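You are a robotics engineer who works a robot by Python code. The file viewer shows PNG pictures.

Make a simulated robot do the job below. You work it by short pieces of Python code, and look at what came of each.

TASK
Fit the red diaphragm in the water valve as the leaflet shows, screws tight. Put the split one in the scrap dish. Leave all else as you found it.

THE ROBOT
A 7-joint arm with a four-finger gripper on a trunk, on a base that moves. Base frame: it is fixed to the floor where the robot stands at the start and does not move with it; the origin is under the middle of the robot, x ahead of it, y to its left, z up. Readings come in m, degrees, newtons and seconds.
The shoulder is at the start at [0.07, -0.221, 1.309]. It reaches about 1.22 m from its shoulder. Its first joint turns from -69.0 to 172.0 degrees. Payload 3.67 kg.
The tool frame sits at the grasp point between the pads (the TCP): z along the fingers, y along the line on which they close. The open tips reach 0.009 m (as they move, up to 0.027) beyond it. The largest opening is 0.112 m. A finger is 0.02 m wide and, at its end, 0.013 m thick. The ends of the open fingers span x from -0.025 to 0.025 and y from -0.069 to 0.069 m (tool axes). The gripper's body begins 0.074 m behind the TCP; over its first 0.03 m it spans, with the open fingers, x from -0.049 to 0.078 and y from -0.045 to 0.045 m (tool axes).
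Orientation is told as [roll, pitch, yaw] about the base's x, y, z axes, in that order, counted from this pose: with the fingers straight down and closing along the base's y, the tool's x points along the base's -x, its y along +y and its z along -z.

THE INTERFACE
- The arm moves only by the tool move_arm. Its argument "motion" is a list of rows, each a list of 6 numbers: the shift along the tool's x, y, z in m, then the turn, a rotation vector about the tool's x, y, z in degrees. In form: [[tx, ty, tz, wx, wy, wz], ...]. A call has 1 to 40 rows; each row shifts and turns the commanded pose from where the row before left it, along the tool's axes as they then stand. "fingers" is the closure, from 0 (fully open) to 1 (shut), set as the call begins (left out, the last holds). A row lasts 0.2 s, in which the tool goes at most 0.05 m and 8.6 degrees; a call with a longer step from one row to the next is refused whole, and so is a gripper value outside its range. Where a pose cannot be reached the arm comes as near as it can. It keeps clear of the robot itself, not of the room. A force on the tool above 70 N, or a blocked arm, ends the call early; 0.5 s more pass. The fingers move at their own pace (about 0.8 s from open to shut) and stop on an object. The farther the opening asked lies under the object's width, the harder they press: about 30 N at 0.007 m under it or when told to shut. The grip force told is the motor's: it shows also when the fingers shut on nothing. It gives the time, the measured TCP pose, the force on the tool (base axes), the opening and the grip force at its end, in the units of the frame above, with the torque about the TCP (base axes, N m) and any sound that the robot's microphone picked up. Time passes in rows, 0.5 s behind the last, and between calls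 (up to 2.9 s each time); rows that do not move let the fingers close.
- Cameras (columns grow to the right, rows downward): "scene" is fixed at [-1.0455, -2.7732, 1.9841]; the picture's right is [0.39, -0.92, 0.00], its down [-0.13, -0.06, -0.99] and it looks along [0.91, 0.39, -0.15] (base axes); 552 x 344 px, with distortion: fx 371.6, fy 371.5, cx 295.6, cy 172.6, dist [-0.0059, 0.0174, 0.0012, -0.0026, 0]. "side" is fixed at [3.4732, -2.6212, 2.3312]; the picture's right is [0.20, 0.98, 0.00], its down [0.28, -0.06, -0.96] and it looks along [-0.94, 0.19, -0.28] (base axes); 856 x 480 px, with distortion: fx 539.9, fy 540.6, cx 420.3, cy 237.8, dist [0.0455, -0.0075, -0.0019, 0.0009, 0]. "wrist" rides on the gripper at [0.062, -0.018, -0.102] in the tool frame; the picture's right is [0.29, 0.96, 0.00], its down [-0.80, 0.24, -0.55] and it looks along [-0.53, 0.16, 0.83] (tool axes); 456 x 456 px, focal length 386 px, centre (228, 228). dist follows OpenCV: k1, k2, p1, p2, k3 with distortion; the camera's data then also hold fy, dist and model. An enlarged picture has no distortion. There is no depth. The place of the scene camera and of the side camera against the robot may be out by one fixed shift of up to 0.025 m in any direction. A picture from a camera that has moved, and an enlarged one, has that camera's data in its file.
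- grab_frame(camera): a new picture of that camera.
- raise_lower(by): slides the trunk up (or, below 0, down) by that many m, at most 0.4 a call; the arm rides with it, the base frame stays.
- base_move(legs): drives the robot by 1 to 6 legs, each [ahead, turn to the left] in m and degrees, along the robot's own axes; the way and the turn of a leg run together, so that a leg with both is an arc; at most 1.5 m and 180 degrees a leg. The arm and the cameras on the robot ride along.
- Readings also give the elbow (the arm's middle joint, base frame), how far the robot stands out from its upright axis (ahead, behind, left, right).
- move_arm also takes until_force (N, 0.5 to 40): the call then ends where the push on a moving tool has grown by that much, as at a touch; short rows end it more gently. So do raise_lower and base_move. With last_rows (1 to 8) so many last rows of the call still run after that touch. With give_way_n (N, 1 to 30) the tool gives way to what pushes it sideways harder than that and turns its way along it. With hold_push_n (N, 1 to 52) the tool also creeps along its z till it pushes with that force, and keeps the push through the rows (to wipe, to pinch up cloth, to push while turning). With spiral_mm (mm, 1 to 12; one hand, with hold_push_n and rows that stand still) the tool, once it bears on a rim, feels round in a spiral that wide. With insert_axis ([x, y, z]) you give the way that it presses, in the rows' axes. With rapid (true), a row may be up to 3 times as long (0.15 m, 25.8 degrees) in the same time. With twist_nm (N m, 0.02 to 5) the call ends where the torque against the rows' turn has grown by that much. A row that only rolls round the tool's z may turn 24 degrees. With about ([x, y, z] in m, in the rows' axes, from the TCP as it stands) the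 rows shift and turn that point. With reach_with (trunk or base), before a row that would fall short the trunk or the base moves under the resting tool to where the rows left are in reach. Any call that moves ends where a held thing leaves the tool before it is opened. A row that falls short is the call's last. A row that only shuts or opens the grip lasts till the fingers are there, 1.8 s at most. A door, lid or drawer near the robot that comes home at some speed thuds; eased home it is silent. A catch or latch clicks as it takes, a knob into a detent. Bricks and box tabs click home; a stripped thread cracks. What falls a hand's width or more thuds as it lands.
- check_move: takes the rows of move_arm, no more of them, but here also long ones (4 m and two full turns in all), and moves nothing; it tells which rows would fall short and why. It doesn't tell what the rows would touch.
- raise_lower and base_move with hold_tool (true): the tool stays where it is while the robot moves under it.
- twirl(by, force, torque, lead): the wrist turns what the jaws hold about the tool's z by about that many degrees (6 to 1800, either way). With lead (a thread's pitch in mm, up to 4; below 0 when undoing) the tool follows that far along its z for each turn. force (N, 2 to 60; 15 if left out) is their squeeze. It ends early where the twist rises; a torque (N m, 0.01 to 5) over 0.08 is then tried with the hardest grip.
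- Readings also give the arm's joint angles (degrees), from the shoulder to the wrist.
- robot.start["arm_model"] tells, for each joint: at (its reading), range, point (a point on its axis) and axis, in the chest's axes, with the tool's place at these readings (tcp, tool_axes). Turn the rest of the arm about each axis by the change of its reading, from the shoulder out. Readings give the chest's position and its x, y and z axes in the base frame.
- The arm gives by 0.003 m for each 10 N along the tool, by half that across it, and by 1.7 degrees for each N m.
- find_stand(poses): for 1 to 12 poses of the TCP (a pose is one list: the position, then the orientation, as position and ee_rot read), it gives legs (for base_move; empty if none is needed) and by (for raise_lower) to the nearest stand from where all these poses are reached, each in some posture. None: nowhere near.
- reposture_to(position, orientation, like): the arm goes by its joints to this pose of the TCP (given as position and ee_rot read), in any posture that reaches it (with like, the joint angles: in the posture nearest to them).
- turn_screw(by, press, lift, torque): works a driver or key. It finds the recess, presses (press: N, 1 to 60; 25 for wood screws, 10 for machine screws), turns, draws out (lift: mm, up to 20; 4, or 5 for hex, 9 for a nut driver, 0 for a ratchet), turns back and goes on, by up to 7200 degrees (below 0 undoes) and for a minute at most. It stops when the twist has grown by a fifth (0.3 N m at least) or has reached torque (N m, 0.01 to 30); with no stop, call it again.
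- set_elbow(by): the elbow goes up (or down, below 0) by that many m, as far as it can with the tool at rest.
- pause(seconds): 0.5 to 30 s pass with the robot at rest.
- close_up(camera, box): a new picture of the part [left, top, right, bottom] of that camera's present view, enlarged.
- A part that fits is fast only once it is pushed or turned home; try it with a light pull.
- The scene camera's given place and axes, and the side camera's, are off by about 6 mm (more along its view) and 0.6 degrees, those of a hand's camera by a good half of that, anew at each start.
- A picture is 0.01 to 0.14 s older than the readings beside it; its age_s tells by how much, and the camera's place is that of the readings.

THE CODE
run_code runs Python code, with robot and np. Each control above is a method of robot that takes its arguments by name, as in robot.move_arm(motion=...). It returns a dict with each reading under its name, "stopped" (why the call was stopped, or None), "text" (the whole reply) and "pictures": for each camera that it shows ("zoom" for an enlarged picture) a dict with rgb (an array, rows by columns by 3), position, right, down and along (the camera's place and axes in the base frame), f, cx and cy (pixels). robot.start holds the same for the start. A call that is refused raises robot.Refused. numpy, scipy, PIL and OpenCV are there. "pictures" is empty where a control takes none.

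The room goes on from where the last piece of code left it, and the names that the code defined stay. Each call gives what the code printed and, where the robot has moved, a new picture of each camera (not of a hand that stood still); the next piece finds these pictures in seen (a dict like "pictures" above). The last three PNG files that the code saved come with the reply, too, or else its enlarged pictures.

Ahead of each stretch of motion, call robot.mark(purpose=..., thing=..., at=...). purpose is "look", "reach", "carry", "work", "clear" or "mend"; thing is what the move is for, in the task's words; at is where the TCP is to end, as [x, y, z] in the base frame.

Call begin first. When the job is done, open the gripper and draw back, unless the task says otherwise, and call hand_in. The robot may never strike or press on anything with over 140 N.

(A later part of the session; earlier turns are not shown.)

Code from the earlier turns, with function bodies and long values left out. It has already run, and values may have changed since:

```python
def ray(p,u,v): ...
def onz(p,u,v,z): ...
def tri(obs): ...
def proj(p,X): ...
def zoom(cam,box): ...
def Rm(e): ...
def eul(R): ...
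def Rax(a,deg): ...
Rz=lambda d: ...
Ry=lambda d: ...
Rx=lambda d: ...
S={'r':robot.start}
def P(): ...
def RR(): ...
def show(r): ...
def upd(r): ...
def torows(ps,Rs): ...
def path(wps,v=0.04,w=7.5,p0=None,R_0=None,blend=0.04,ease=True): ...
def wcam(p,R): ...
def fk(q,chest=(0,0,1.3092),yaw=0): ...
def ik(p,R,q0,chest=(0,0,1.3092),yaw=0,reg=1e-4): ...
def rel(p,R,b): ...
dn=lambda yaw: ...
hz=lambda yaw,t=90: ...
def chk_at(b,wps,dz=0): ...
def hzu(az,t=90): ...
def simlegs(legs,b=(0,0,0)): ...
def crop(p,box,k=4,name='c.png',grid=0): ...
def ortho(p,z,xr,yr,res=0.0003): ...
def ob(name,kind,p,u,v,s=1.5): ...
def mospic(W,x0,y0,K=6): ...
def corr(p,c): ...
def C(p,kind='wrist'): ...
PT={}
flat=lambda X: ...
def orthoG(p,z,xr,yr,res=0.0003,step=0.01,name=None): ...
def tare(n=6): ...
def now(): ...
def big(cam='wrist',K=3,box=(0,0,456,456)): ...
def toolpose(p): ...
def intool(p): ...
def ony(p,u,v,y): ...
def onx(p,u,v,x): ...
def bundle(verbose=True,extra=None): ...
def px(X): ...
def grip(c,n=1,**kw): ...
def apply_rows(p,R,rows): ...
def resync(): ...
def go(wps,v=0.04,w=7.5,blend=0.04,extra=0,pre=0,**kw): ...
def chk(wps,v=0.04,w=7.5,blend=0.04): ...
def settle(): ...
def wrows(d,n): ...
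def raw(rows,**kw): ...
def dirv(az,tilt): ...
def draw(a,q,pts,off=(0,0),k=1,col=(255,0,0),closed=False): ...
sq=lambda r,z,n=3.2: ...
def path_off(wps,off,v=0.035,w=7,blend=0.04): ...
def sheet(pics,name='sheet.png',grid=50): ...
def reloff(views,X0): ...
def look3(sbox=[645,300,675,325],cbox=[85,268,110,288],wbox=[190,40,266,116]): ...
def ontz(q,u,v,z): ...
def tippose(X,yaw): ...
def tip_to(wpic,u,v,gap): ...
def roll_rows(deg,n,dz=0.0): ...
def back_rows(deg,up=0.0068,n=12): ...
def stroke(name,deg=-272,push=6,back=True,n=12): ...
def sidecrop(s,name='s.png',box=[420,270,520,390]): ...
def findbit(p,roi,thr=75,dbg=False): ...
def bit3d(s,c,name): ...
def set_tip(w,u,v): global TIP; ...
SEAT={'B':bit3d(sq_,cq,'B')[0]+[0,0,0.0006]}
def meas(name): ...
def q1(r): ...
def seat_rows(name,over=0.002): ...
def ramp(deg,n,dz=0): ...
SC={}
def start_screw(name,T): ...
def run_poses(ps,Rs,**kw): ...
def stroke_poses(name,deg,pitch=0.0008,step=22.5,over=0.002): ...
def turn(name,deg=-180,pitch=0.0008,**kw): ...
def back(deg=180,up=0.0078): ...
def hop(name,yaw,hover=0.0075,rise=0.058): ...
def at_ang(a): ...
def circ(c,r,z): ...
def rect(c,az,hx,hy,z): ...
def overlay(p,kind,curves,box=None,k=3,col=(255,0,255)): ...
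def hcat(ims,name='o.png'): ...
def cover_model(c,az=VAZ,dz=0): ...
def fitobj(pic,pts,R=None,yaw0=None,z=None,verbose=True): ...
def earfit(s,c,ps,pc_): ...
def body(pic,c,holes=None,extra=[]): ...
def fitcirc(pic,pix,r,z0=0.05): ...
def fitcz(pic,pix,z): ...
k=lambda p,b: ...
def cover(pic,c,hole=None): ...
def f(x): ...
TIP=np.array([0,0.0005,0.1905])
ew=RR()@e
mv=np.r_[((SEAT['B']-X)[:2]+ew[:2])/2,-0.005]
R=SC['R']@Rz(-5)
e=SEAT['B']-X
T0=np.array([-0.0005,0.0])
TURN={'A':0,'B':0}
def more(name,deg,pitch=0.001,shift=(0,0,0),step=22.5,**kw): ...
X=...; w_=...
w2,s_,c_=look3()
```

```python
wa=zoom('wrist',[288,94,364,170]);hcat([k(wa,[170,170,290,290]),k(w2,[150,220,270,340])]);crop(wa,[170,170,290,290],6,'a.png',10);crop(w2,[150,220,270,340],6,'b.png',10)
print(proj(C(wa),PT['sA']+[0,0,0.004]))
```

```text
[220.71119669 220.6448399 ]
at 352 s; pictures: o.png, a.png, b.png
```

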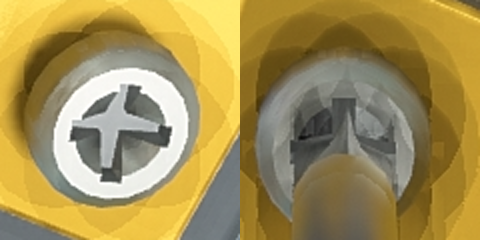

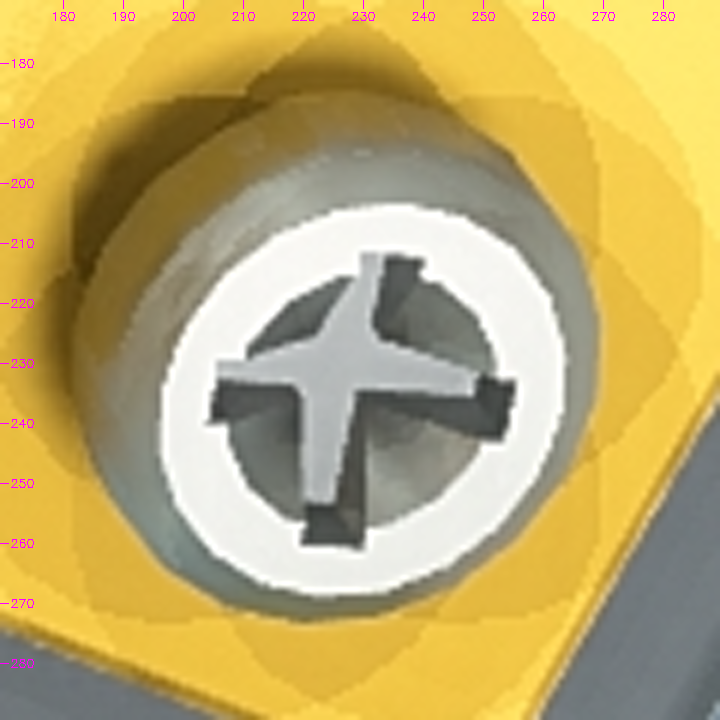

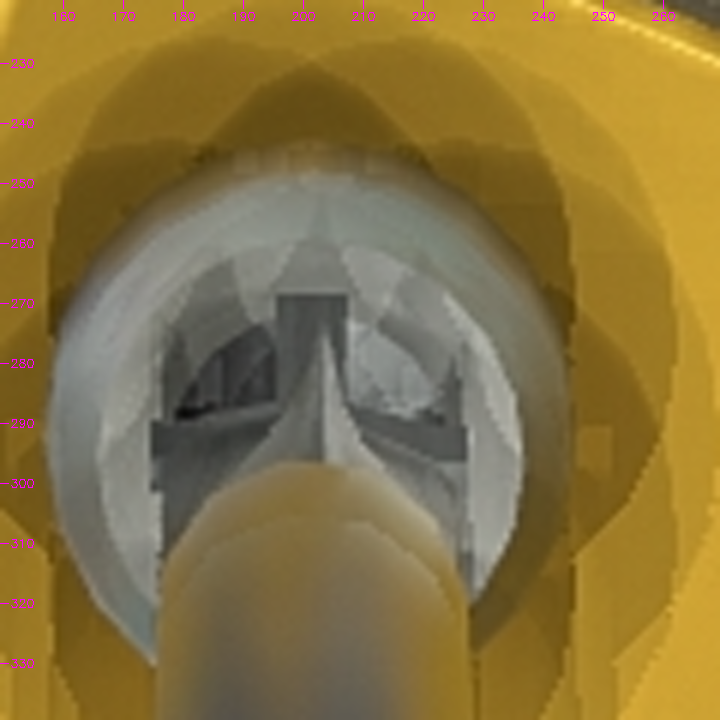

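```python
q=C(wa);zt=PT['sA'][2]+0.004
def azof(q,a,b,z): d=onz(q,*a,z)-onz(q,*b,z);return (np.degrees(np.arctan2(d[1],d[0]))+45)%90-45
a1=azof(q,(234.7,212),(225,260.5),zt);a2=azof(q,(205,234.7),(254.3,238),zt)
q2=C(w2);b1=azof(q2,(174.5,289.5),(227.3,290.5),0.864);print(a1,a2,b1,'yaw now',eul(SC['R'])[2])
set_tip(w2,201.5,295.5);TIP[2]=0.191
CROSS_B=eul(SC['R'])[2]
yawA=eul(SC['R'])[2]+90+((a1+a2)/2-b1-2);print(yawA)
SEAT['A']=np.array([0.6172,-0.5110,0.8790]);SEAT['B'][:2]=[0.7034,-0.5211]
X,ok=meas('B');SC['ds']=X-(SC['p']+SC['R']@np.r_[TIP[:2]*0.93,0.179]);print(SC['ds'])
def hop(name,yaw,hover=0.0075,rise=0.058):
    p=SC['p'];R=SC['R'];Tt=np.r_[TIP[:2]*0.93,0.179];t=p+R@Tt;y0=eul(R)[2]
    tgt=SEAT[name]-SC['ds']+[0,0,hover];ztop=0.8755+rise-SC['ds'][2]
    dy=(yaw-y0+180)%360-180
    key=np.array([t,[*(t[:2]*0.99+tgt[:2]*0.01),ztop-0.01],[*(t[:2]*0.5+tgt[:2]*0.5),ztop+0.005],[*(t[:2]*0.02+tgt[:2]*0.98),ztop-0.01],tgt])
    v=0.024
    while True:
        rows,o=path([(k_,R) for k_ in key[1:]],v,7,t,R,blend=0.015);n=len(o)-1
        if abs(dy)/(n-2.5)<8.4: break
        v*=0.96
    fr=np.clip((np.arange(1,n+1)-1.5)/(n-2.5),0,1)
    Rs=[R@Rz(-dy*f) for f in fr];ps=[o[i+1][0]-Rs[i]@Tt for i in range(n)]
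    return ps,Rs
ps,Rs=hop('A',yawA,hover=0.009)
robot.mark(purpose='carry',thing='screwdriver',at=(ps[-1]+[0,0,SC['ds'][2]]).tolist())
run_poses(ps,Rs);w_,s_,c_=look3();X,info=bit3d(s_,c_,'A');print((SEAT['A']-X)*1e3,info);crop(w_,[140,190,280,330],4,'a.png',10)
```

```text
12.447622895585098 11.507083335908547 14.41730006526106 yaw now 89.30000000000001
TIP [-0.0033 -0.0003  0.1925]
174.86005305048576
[-0.00186752 -0.00116195  0.00486416]
  t 354.6 z 1.0642 yaw 174.7 F [1.0, -0.2, -1.1] Tz 0.01 
[-1.52726636 -2.93749707 -8.10049564] (array([376.4, 182.9]), array([112.9, 129.9]), np.float64(10.5), np.float64(10.5), [0.0005, 0.0005])
at 355 s; pictures: scene, wrist, side, sheet.png, a.png
```

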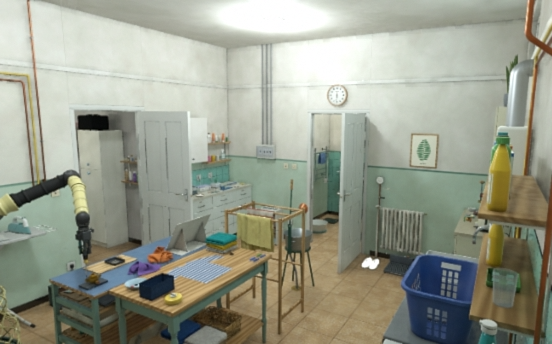

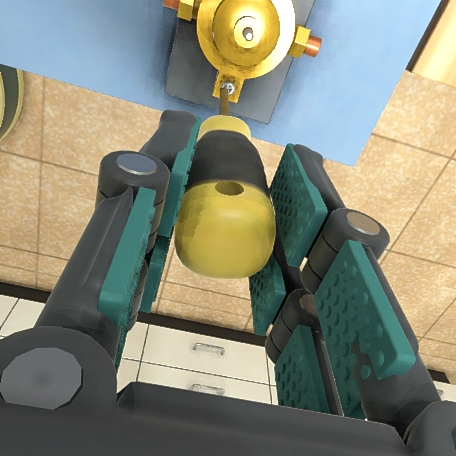

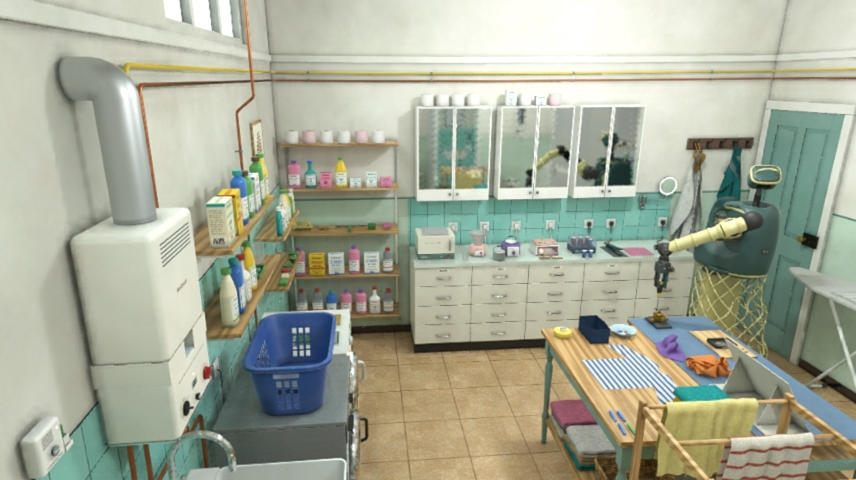

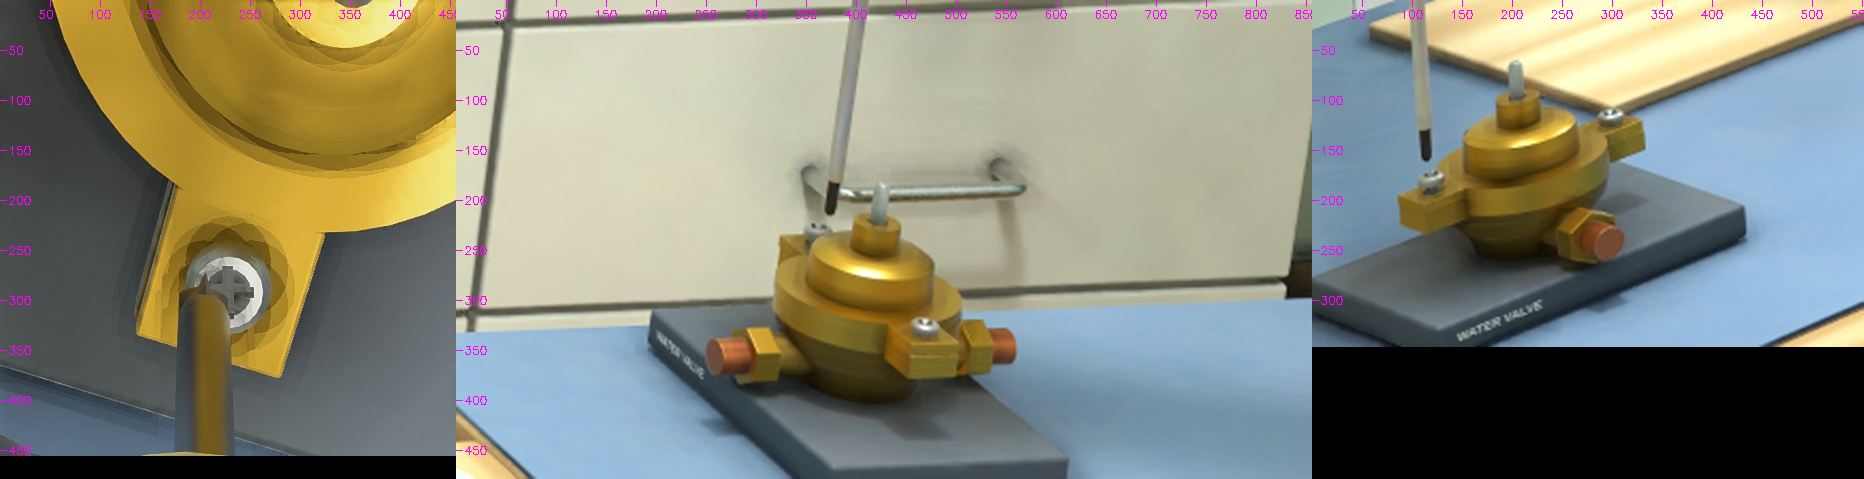

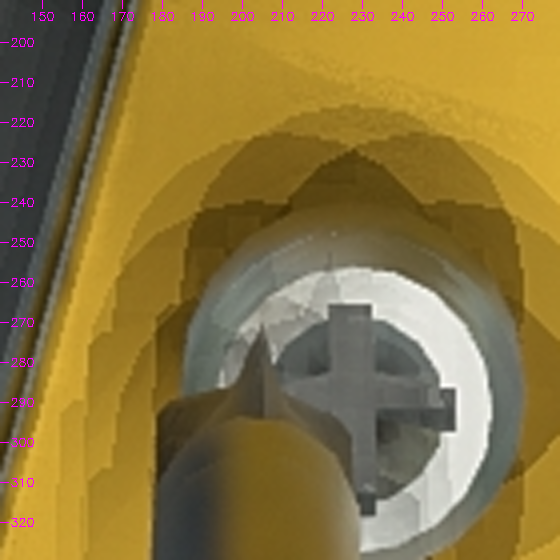

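```python
set_tip(w_,203,293);TIP[2]=0.191
e=RR()@(ontz(C(intool(w_)),227.5,292,0.191+0.005)-TIP);print(e*1e3)
SEAT['A'][:2]=(SEAT['A'][:2]+X[:2]+e[:2])/2
e=SEAT['A']-X
run_poses([SC['p']+[e[0],e[1],-0.0025]],[SC['R']@Rz(-4)])
X,ok=meas('A');print((SEAT['A']-X)*1e3);SC['ds']=X-(SC['p']+SC['R']@np.r_[TIP[:2]*0.93,0.179])
robot.mark(purpose='work',thing='screw',at=(P()-[0,0,0.006]).tolist())
good=turn('A',90,pitch=0.0008,step=12)
if good:
    for i in range(8):
        gap=SEAT['A'][2]-0.8751;print('gap',round(gap*1e3,2),TURN)
        if gap<0.00075: break
        back(-180)
        if not turn('A',180,pitch=0.001): break
w_,s_,c_=look3()
```

```text
TIP [-0.0029 -0.0002  0.1925]
[-0.75008213 -3.28816311 -4.98759394]
  t 355.1 z 1.0613 yaw 178.6 F [0.2, -0.6, -1.1] Tz -0.01 
[ 0.35783779  1.28733074 -4.98456474]
 hover off [ 0.4  1.3 -5. ] tip in hand [-2.7 -0.2]
  t 358.0 z 1.0566 yaw 88.9 F [-0.5, -1.1, 2.3] Tz 0.04 
 seated: moved mm [-0.02 -0.37 -0.24] z 0.8788
gap 3.66 {'A': 90, 'B': 1080}
  t 360.5 z 1.0612 yaw -91.1 F [0.3, -0.2, -0.5] Tz 0.01 
 hover off [ 0.7  1.7 -5.9] tip in hand [-2.2 -0.6]
  t 363.6 z 1.055 yaw 89.0 F [-0.5, -0.1, 6.3] Tz 0.04 
 seated: moved mm [-0.06 -0.32 -0.53] z 0.8782
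gap 3.14 {'A': 270, 'B': 1080}
  t 366.2 z 1.0613 yaw -91.0 F [0.9, -0.2, -1.7] Tz 0.01 
 hover off [ 0.6  0.9 -6.8] tip in hand [-1.4 -0.6]
  t 368.9 z 1.0552 yaw 88.9 F [0.1, 0.1, 7.8] Tz 0.01 
 seated: moved mm [-0.03 -0.32 -0.46] z 0.8778
gap 2.67 {'A': 450, 'B': 1080}
  t 371.4 z 1.0603 yaw -91.1 F [0.1, 0.1, -0.7] Tz 0.04 
 hover off [-0.8 -1.2 -4.4] tip in hand [0.7 0.8]
  t 374.4 z 1.0542 yaw 88.9 F [-0.1, 0.2, 4.0] Tz 0.0 
 seated: moved mm [ 0.02 -0.3  -0.52] z 0.8772
gap 2.15 {'A': 630, 'B': 1080}
  t 377.0 z 1.0601 yaw -91.2 F [0.0, 0.0, -0.7] Tz 0.03 
 hover off [-1.3  0.5 -6.2] tip in hand [-1.   1.3]
  t 379.9 z 1.0537 yaw 89.1 F [0.4, 0.2, 5.3] Tz 0.02 
 seated: moved mm [ 0.03 -0.3  -0.47] z 0.8768
gap 1.68 {'A': 810, 'B': 1080}
  t 382.5 z 1.0584 yaw -91.3 F [-0.3, 0.2, 0.0] Tz 0.01 
 hover off [-1.3 -0.2 -4.6] tip in hand [-0.3  1.2]
  t 385.5 z 1.0536 yaw 88.4 F [0.7, -0.7, 5.1] Tz 0.05 
 seated: moved mm [ 0.03 -0.28 -0.46] z 0.8763
gap 1.22 {'A': 990, 'B': 1080}
  t 388.0 z 1.059 yaw -91.4 F [1.0, 0.2, -0.8] Tz -0.02 
 hover off [-1.2 -0.4 -5.9] tip in hand [-0.1  1.2]
  t 391.0 z 1.053 yaw 88.7 F [0.4, -1.1, 4.5] Tz -0.01 
 seated: moved mm [ 0.01 -0.26 -0.58] z 0.8757
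gap 0.63 {'A': 1170, 'B': 1080}
at 391 s; pictures: scene, wrist, side, sheet.png
```

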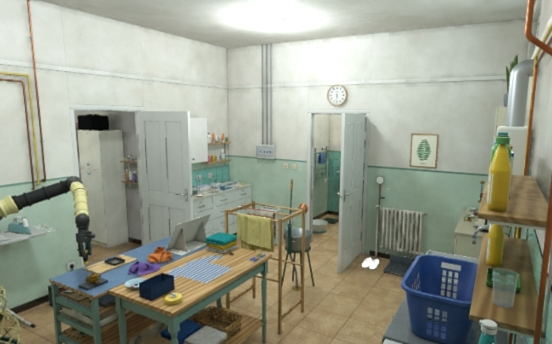

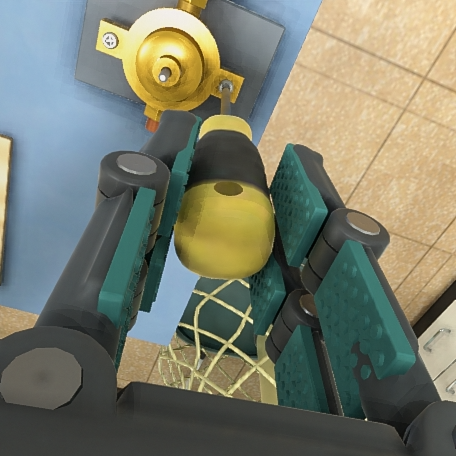

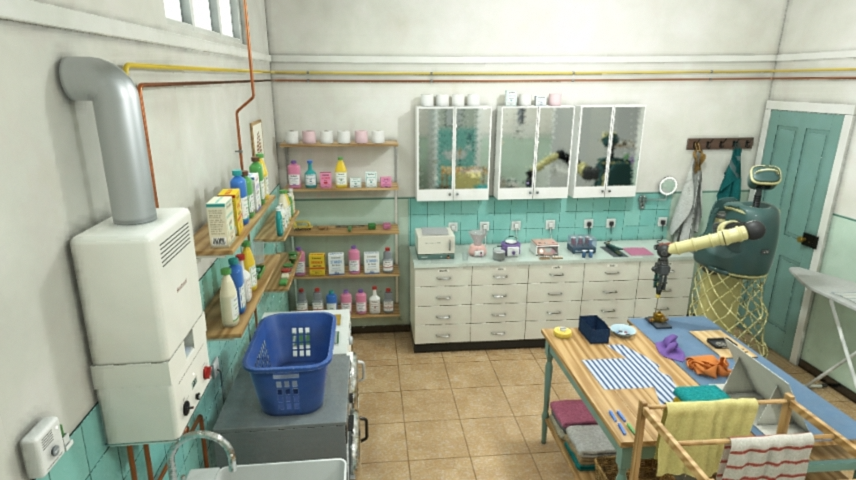

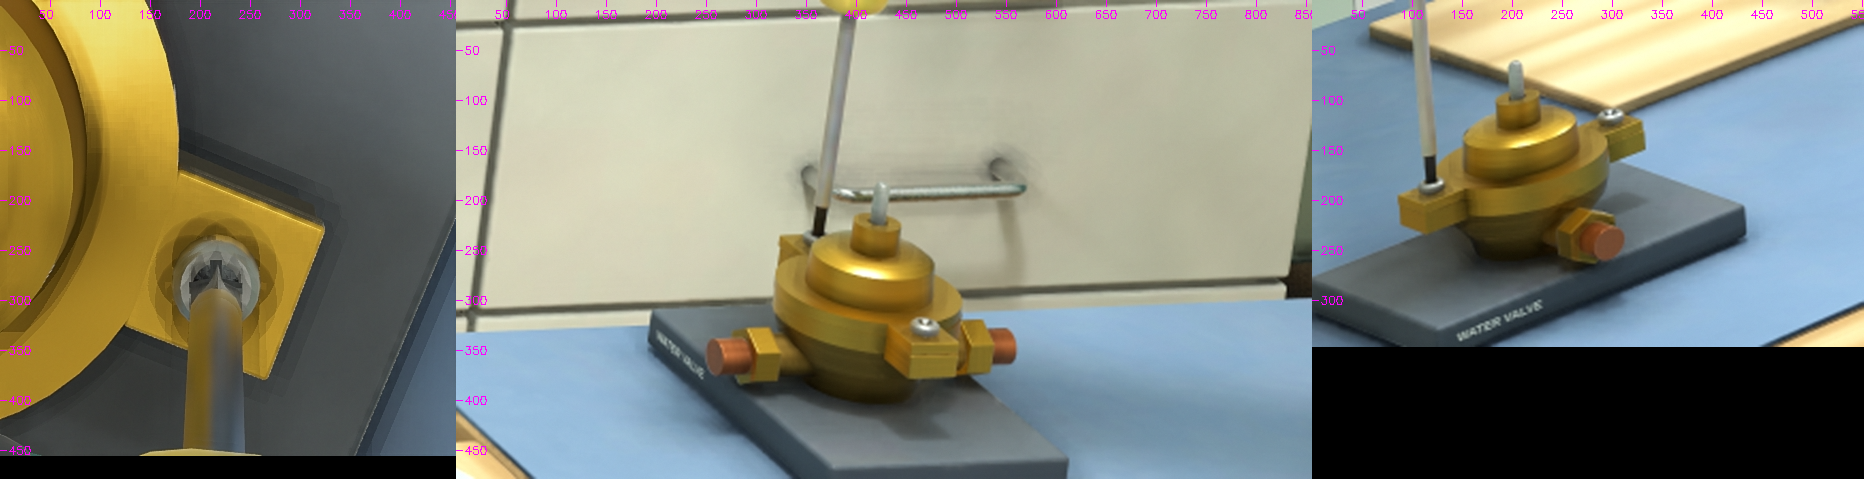

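```python
import inspect
print(SEAT, TURN, TIP, T0, SC)
print(P(), RR())
```

```text
{'B': array([ 0.7034    , -0.5211    ,  0.87631802]), 'A': array([ 0.61758859, -0.51117533,  0.87573162])} {'A': 1170, 'B': 1080} [-0.00291686 -0.00024025  0.191     ] [-0.0005  0.    ] {'yaw': None, 'p': array([ 0.61855815, -0.51246743,  1.05040515]), 'R': array([[-0.01989451, -0.99980208,  0.        ],
       [-0.99980208,  0.01989451,  0.        ],
       [ 0.        ,  0.        , -1.        ]]), 'ds': array([-0.00097951,  0.0007922 ,  0.00334872])}
[ 0.6185 -0.5092  1.053 ] [[-2.26867807e-02 -9.99742609e-01 -1.58386181e-04]
 [-9.99718246e-01  2.26873336e-02 -6.97946339e-03]
 [ 6.98126030e-03  0.00000000e+00 -9.99975631e-01]]
at 391 s; pictures: none, as the robot has not moved
```

```python
am=robot.start['arm_model']
print([ (j.get('range')) for j in am['joints']] if 'joints' in am else am)
print(S['r']['text'])
def back_poses(deg,up=0.0078):
    p=SC['p'];R=SC['R'];ps=[p+[0,0,up*0.65],p+[0,0,up]];Rs=[R,R];t=ps[-1]+R@np.r_[T0,0.179]
    n=int(np.ceil(abs(deg)/23.9))+1;w=np.ones(n);w[0]=w[-1]=0.5
    for s in np.cumsum(w)/w.sum():
        Rk=R@Rz(deg*s);ps.append(t-Rk@np.r_[T0,0.179]);Rs.append(Rk)
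    return ps,Rs
ps,Rs=back_poses(-270)
print(robot.check_move(motion=torows([SC['p']]+ps,[SC['R']]+Rs))['text'])
w,s,c=look3()
```

```text
{'at': [135.51, 13.87, -56.61, 121.77, -122.32, 35.52, 75.7], 'range': [[-66.0, 170.0], [-23.0, 147.0], [-147.0, 147.0], [2.0, 144.0], [-164.0, 164.0], [-115.0, 115.0], [-172.0, 172.0]], 'point': [[0.0698, -0.1354, 0.0002], [0.0698, -0.2207, 0.0002], [0.1759, -0.2581, 0.1083], [0.4327, -0.3748, 0.3412], [0.4367, -0.4844, 0.2276], [0.3899, -0.6683, -0.038], [0.3899, -0.6683, -0.093]], 'axis': [[0.0, -1.0, 0.0006], [0.7135, -0.0004, -0.7007], [0.6803, -0.2392, 0.6928], [0.6881, 0.5341, -0.4912], [-0.1435, -0.5634, -0.8136], [0.969, -0.2472, 0.0003], [0.0002, -0.0006, -1.0]], 'slides': [False, False, False, False, False, False, False], 'tcp': [0.3899, -0.6684, -0.2595], 'tool_axes': [[-1.0, 0.0002, -0.0002], [0.0002, 1.0, -0.0006], [0.0002, -0.0006, -1.0]]}
t: 391.0
position: [0.6185, -0.5092, 1.053]
ee_rot: [0.0, 0.4, 88.7]
ft_force: [0.4, -1.1, 4.5]
torque: [-0.18, -0.08, -0.01]
opening: 0.0317
gripper_force: 30.1
joint angles: [108.2, 16.9, -77.4, 110.7, 79.3, -67.2, 145.6]
elbow: [0.8496, -0.1251, 1.45]
joints allow a turn about the tool's z of: [20.0, -360.0]
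trunk travel left (down, up): [-0.757, 0.083]
robot x, y, heading: [0.3344, 0.2991, -1.9]
stands out: [0.631, 0.28, 0.3, 0.887]
chest position: [0.3306, 0.3006, 1.3082]
chest axes: [[0.9993, -0.0383, -0.0002], [0.0383, 0.9993, 0.0005], [0.0002, -0.0005, 1.0]]
every row is in reach
at 391 s; pictures: scene, wrist, side, sheet.png
```

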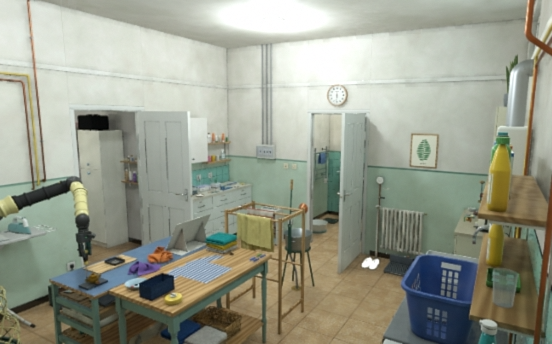

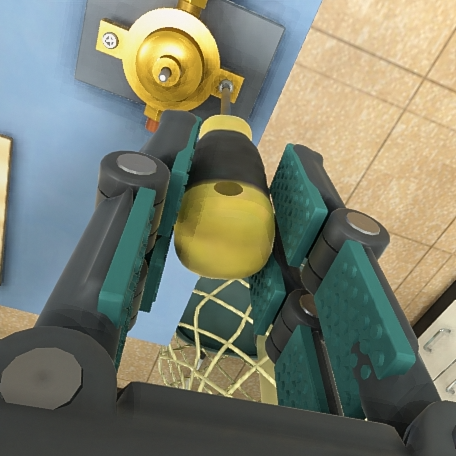

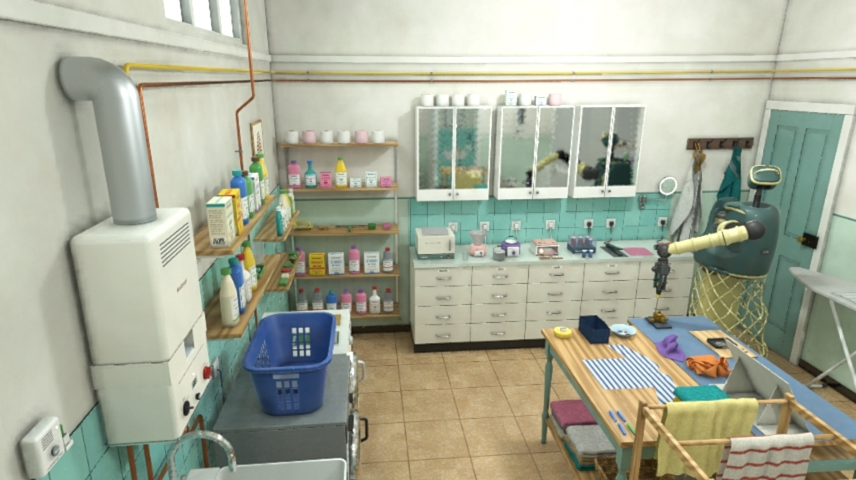

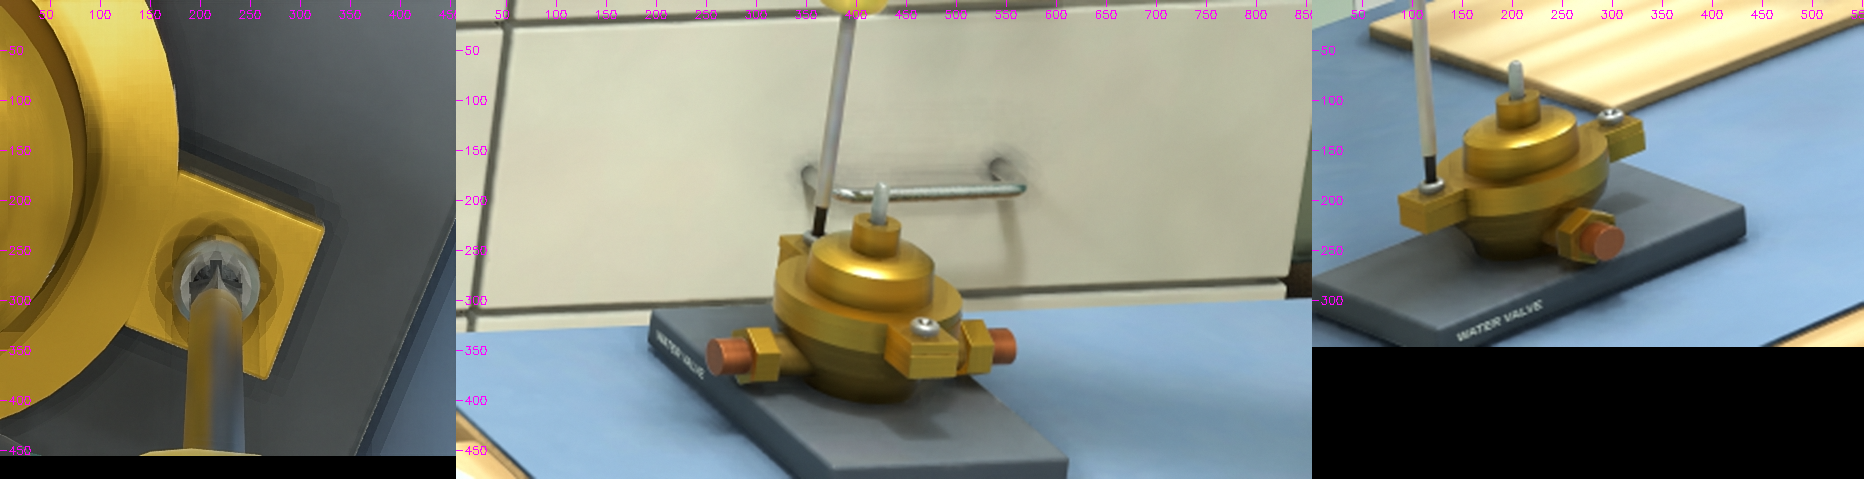

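```python
robot.mark(purpose='work',thing='cover screw',at=[0.6185,-0.5105,1.052])
back(-270)
print(S['r']['joint_angles'] if 'joint_angles' in S['r'] else S['r'].keys())
X,ok=meas('A');print((SEAT['A']-X)*1e3,ok)
w,s,c=look3()
```

```text
t 394.5 z 1.0589 yaw -1.3 F [-0.2, 0.8, -0.4] Tz 0.02 
dict_keys(['stopped', 'text', 't', 'position', 'ee_rot', 'ft_force', 'torque', 'opening', 'gripper_force', 'joint angles', 'elbow', "joints allow a turn about the tool's z of", 'trunk travel left (down, up)', 'robot x, y, heading', 'stands out', 'chest position', 'chest axes', 'pictures'])
[-1.92055011  0.25500223 -5.98015063] True
at 394 s; pictures: scene, wrist, side, sheet.png
```

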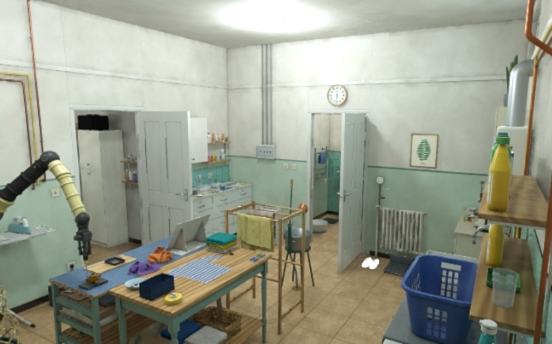

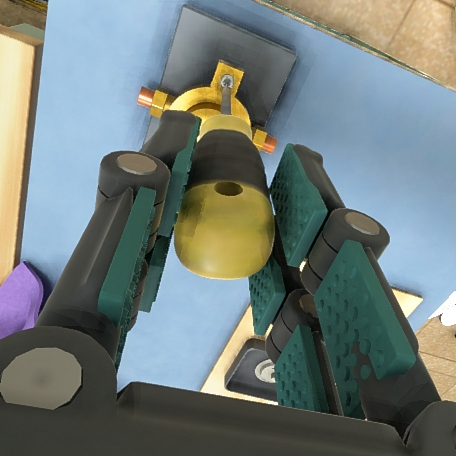

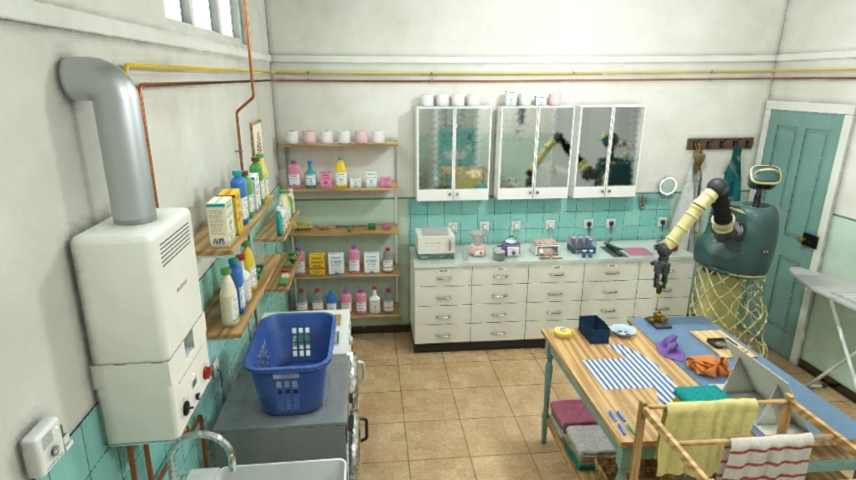

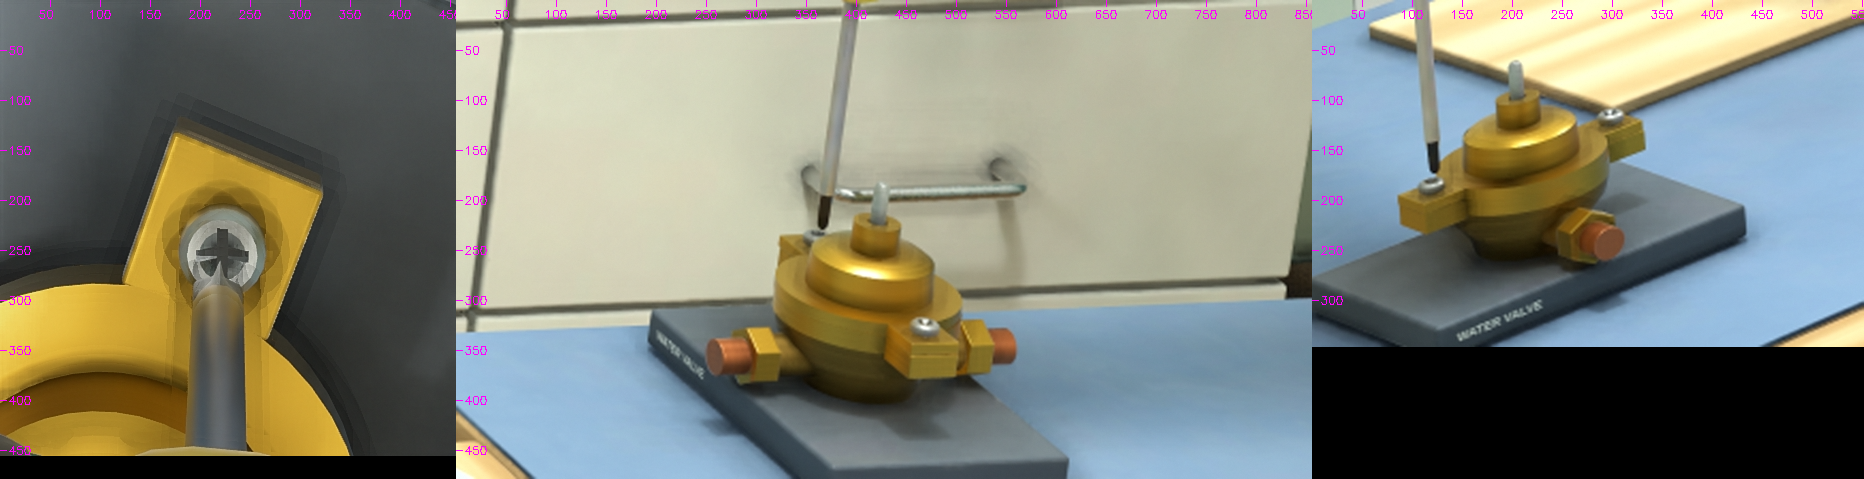

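```python
print(S['r']['joint angles'])
SEAT['A'][1]-=0.0002
g=turn('A',135,0.001,step=22.5,over=0.004)
print(g,S['r']['text'])
w,s,c=look3()
```

```text
[147.7, 30.0, -63.1, 110.8, 31.9, -32.7, -94.3]
 hover off [-1.9  0.1 -6. ] tip in hand [-2.4 -0.2]
  t 397.3 z 1.0532 yaw -136.0 F [1.2, -0.3, 10.4] Tz 0.03 
 seated: moved mm [ 0.   -0.14 -0.22] z 0.8755
True t: 397.3
position: [0.6187, -0.5107, 1.0532]
ee_rot: [0.3, 0.2, -136.0]
ft_force: [1.2, -0.3, 10.4]
torque: [-0.07, -0.31, 0.03]
opening: 0.0317
gripper_force: 29.9
joint angles: [122.0, 20.8, -71.0, 110.6, 68.2, -53.3, 14.8]
elbow: [0.79, -0.1543, 1.5507]
joints allow a turn about the tool's z of: [160.0, -250.0]
trunk travel left (down, up): [-0.757, 0.083]
robot x, y, heading: [0.3344, 0.2991, -1.9]
stands out: [0.574, 0.28, 0.3, 0.867]
chest position: [0.3288, 0.3011, 1.3093]
chest axes: [[0.9993, -0.0382, 0.0003], [0.0382, 0.9993, 0.0], [-0.0003, 0.0, 1.0]]
at 397 s; pictures: scene, wrist, side, sheet.png
```

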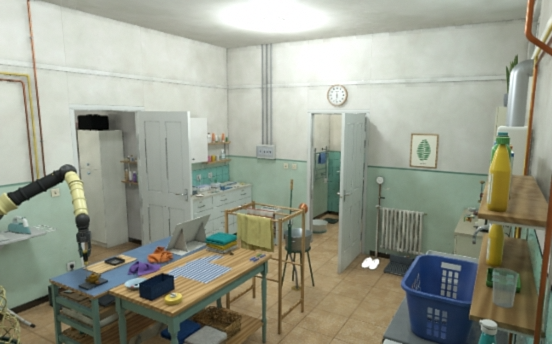

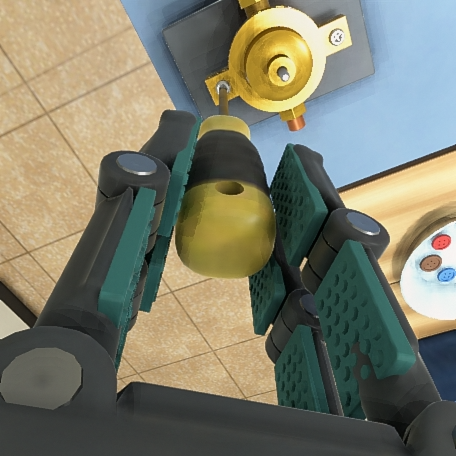

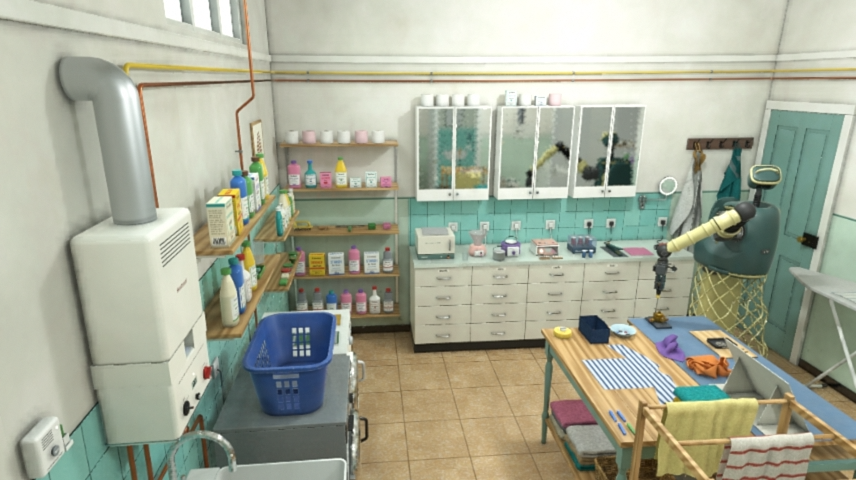

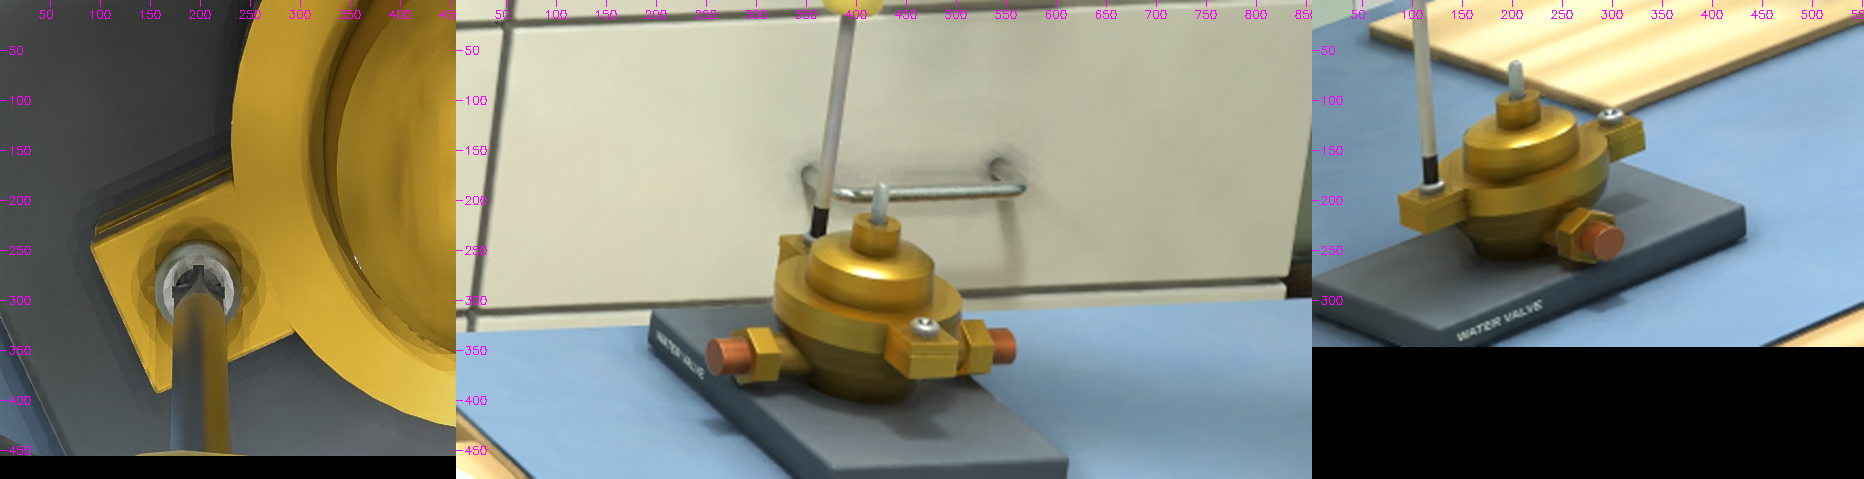

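```python
def tighten(name,deg,step=6,tw=0.3,shift=(0,0,0),pitch=0.001):
    p=SC['p'];R=SC['R'];T=np.r_[T0,0.179];t=p+R@T;n=int(np.ceil(abs(deg)/step));ps=[];Rs=[]
    y0=S['r']['ee_rot'][2]
    for s in np.arange(1,n+1)/n:
        Rk=R@Rz(deg*s);ps.append(t+np.array(shift)*s-[0,0,pitch*deg*s/360]-Rk@T);Rs.append(Rk)
    r=run_poses(ps,Rs,twist_nm=tw)
    print(r['text'])
    d=(y0-r['ee_rot'][2]+20)%360-20
    if r['stopped']:
        s=d/deg;Rk=R@Rz(d);SC['R']=Rk;SC['p']=t+np.array(shift)*s-[0,0,pitch*d/360]-Rk@T
    TURN[name]+=d
    X,ok=meas(name);print('turned',d,'total',TURN[name],'bit',X.round(4),((X-SEAT[name])*1e3).round(2))
    return r,X
r,X=tighten('A',145,step=6,tw=0.3)
w,s,c=look3()
```

```text
t 402.8 z 1.0511 yaw 79.1 F [-0.7, -1.2, 7.4] Tz 0.07 
t: 402.8
position: [0.6177, -0.5115, 1.0511]
ee_rot: [0.2, 0.1, 79.1]
ft_force: [-0.7, -1.2, 7.4]
torque: [-0.06, 0.18, 0.07]
opening: 0.0317
gripper_force: 30.0
joint angles: [107.2, 16.9, -77.8, 110.3, 79.6, -68.4, 155.2]
elbow: [0.8515, -0.1255, 1.4413]
joints allow a turn about the tool's z of: [10.0, -360.0]
trunk travel left (down, up): [-0.757, 0.083]
robot x, y, heading: [0.3344, 0.2991, -1.9]
stands out: [0.633, 0.28, 0.3, 0.89]
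chest position: [0.3289, 0.3019, 1.3054]
chest axes: [[0.9993, -0.0384, 0.0001], [0.0384, 0.9993, 0.0002], [-0.0002, -0.0002, 1.0]]
turned 144.9 total 1449.9 bit [ 0.6173 -0.5115  0.875 ] [-0.26 -0.17 -0.47]
at 403 s; pictures: scene, wrist, side, sheet.png
```

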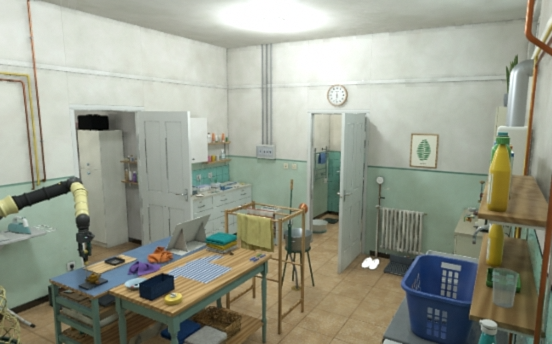

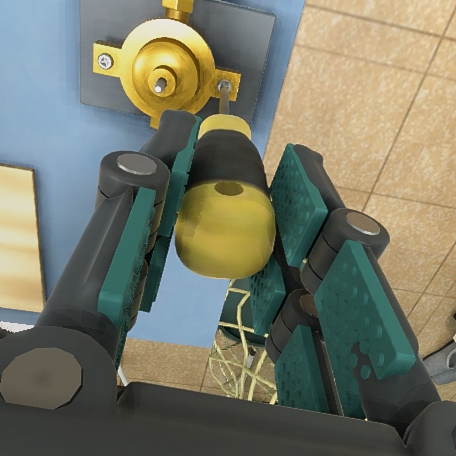

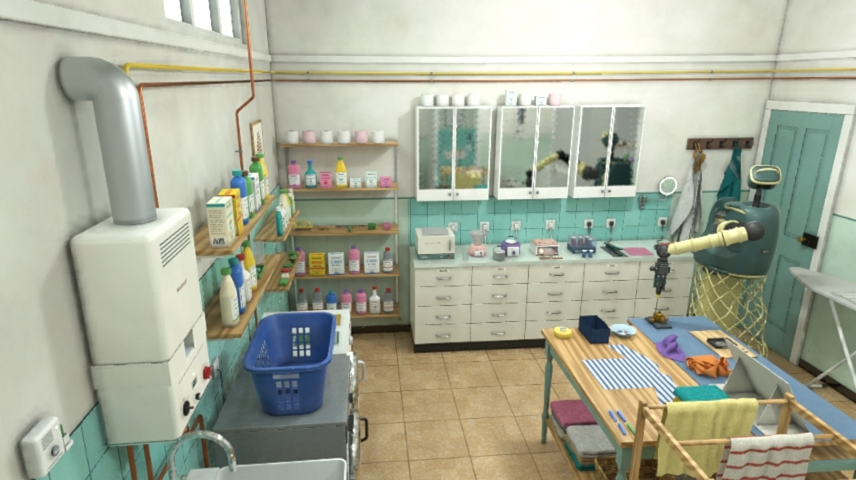

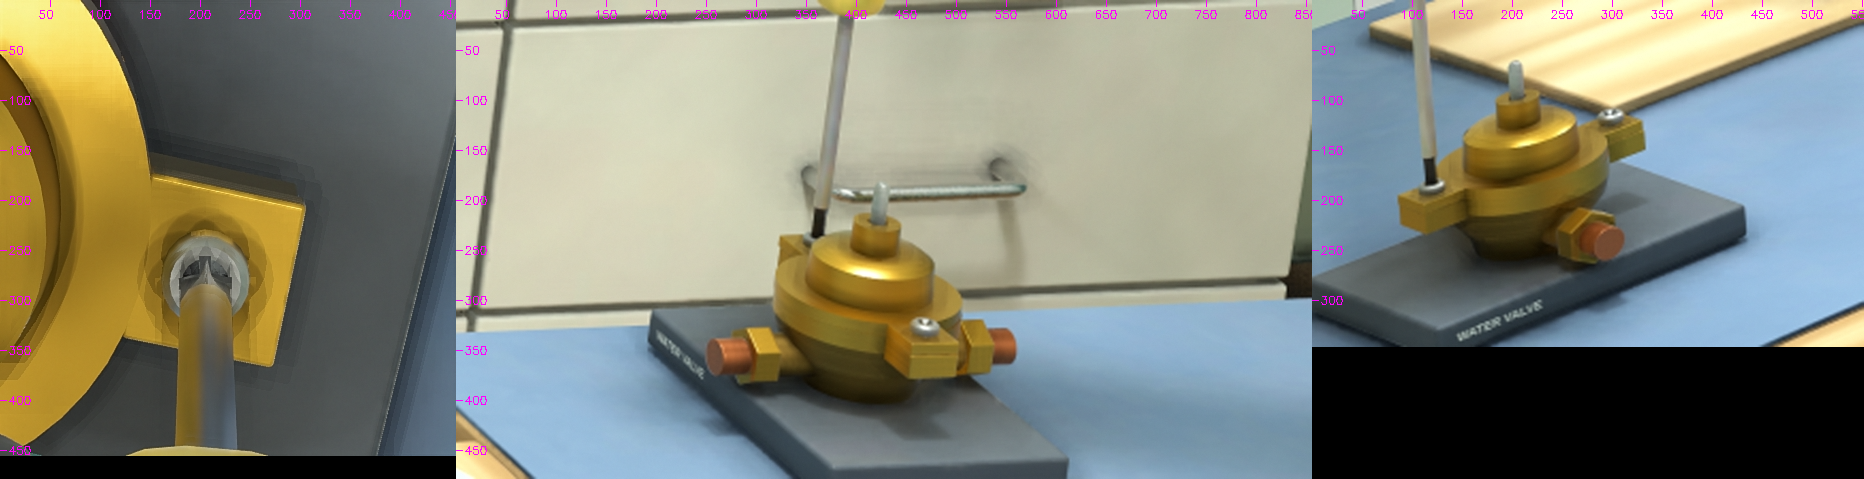

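```python
SEAT['A'][2]=X[2]
back(-180)
def seat(name,over=0.0045):
    X,ok=meas(name);assert ok
    e=SEAT[name]-X;T=SC['R'].T@(X-SC['ds']-SC['p']);print(' hover off',(e*1e3).round(1),'tip in hand',(T[:2]*1e3).round(1))
    assert np.hypot(*e[:2])<0.007 and -0.014<e[2]<-0.0033
    ps=[];Rs=[];p=SC['p'].copy();R=SC['R'];dz=-e[2]+over
    p=p+[e[0],e[1],0]
    if np.hypot(*e[:2])>0.0012: ps.append(p.copy());Rs.append(R)
    for f in(0.3,0.35,0.25,0.1): p=p-[0,0,dz*f];ps.append(p.copy());Rs.append(R)
    r=run_poses(ps,Rs)
    X,ok=meas(name);e=X-SEAT[name];print(' seated: off mm',(e*1e3).round(2),'z',X[2].round(4))
    return ok and np.hypot(*e[:2])<0.0012 and abs(e[2])<0.0008
g=seat('A');print(g)
w,s,c=look3()
```

```text
t 405.3 z 1.0558 yaw -101.1 F [0.3, -0.5, -1.2] Tz 0.0 
 hover off [ 0.6  0.1 -4.3] tip in hand [-0.7 -0.6]
  t 406.3 z 1.0525 yaw -101.2 F [-1.1, 0.7, 13.5] Tz 0.02 
 seated: off mm [-0.22 -0.13 -0.06] z 0.875
True
at 406 s; pictures: scene, wrist, side, sheet.png
```

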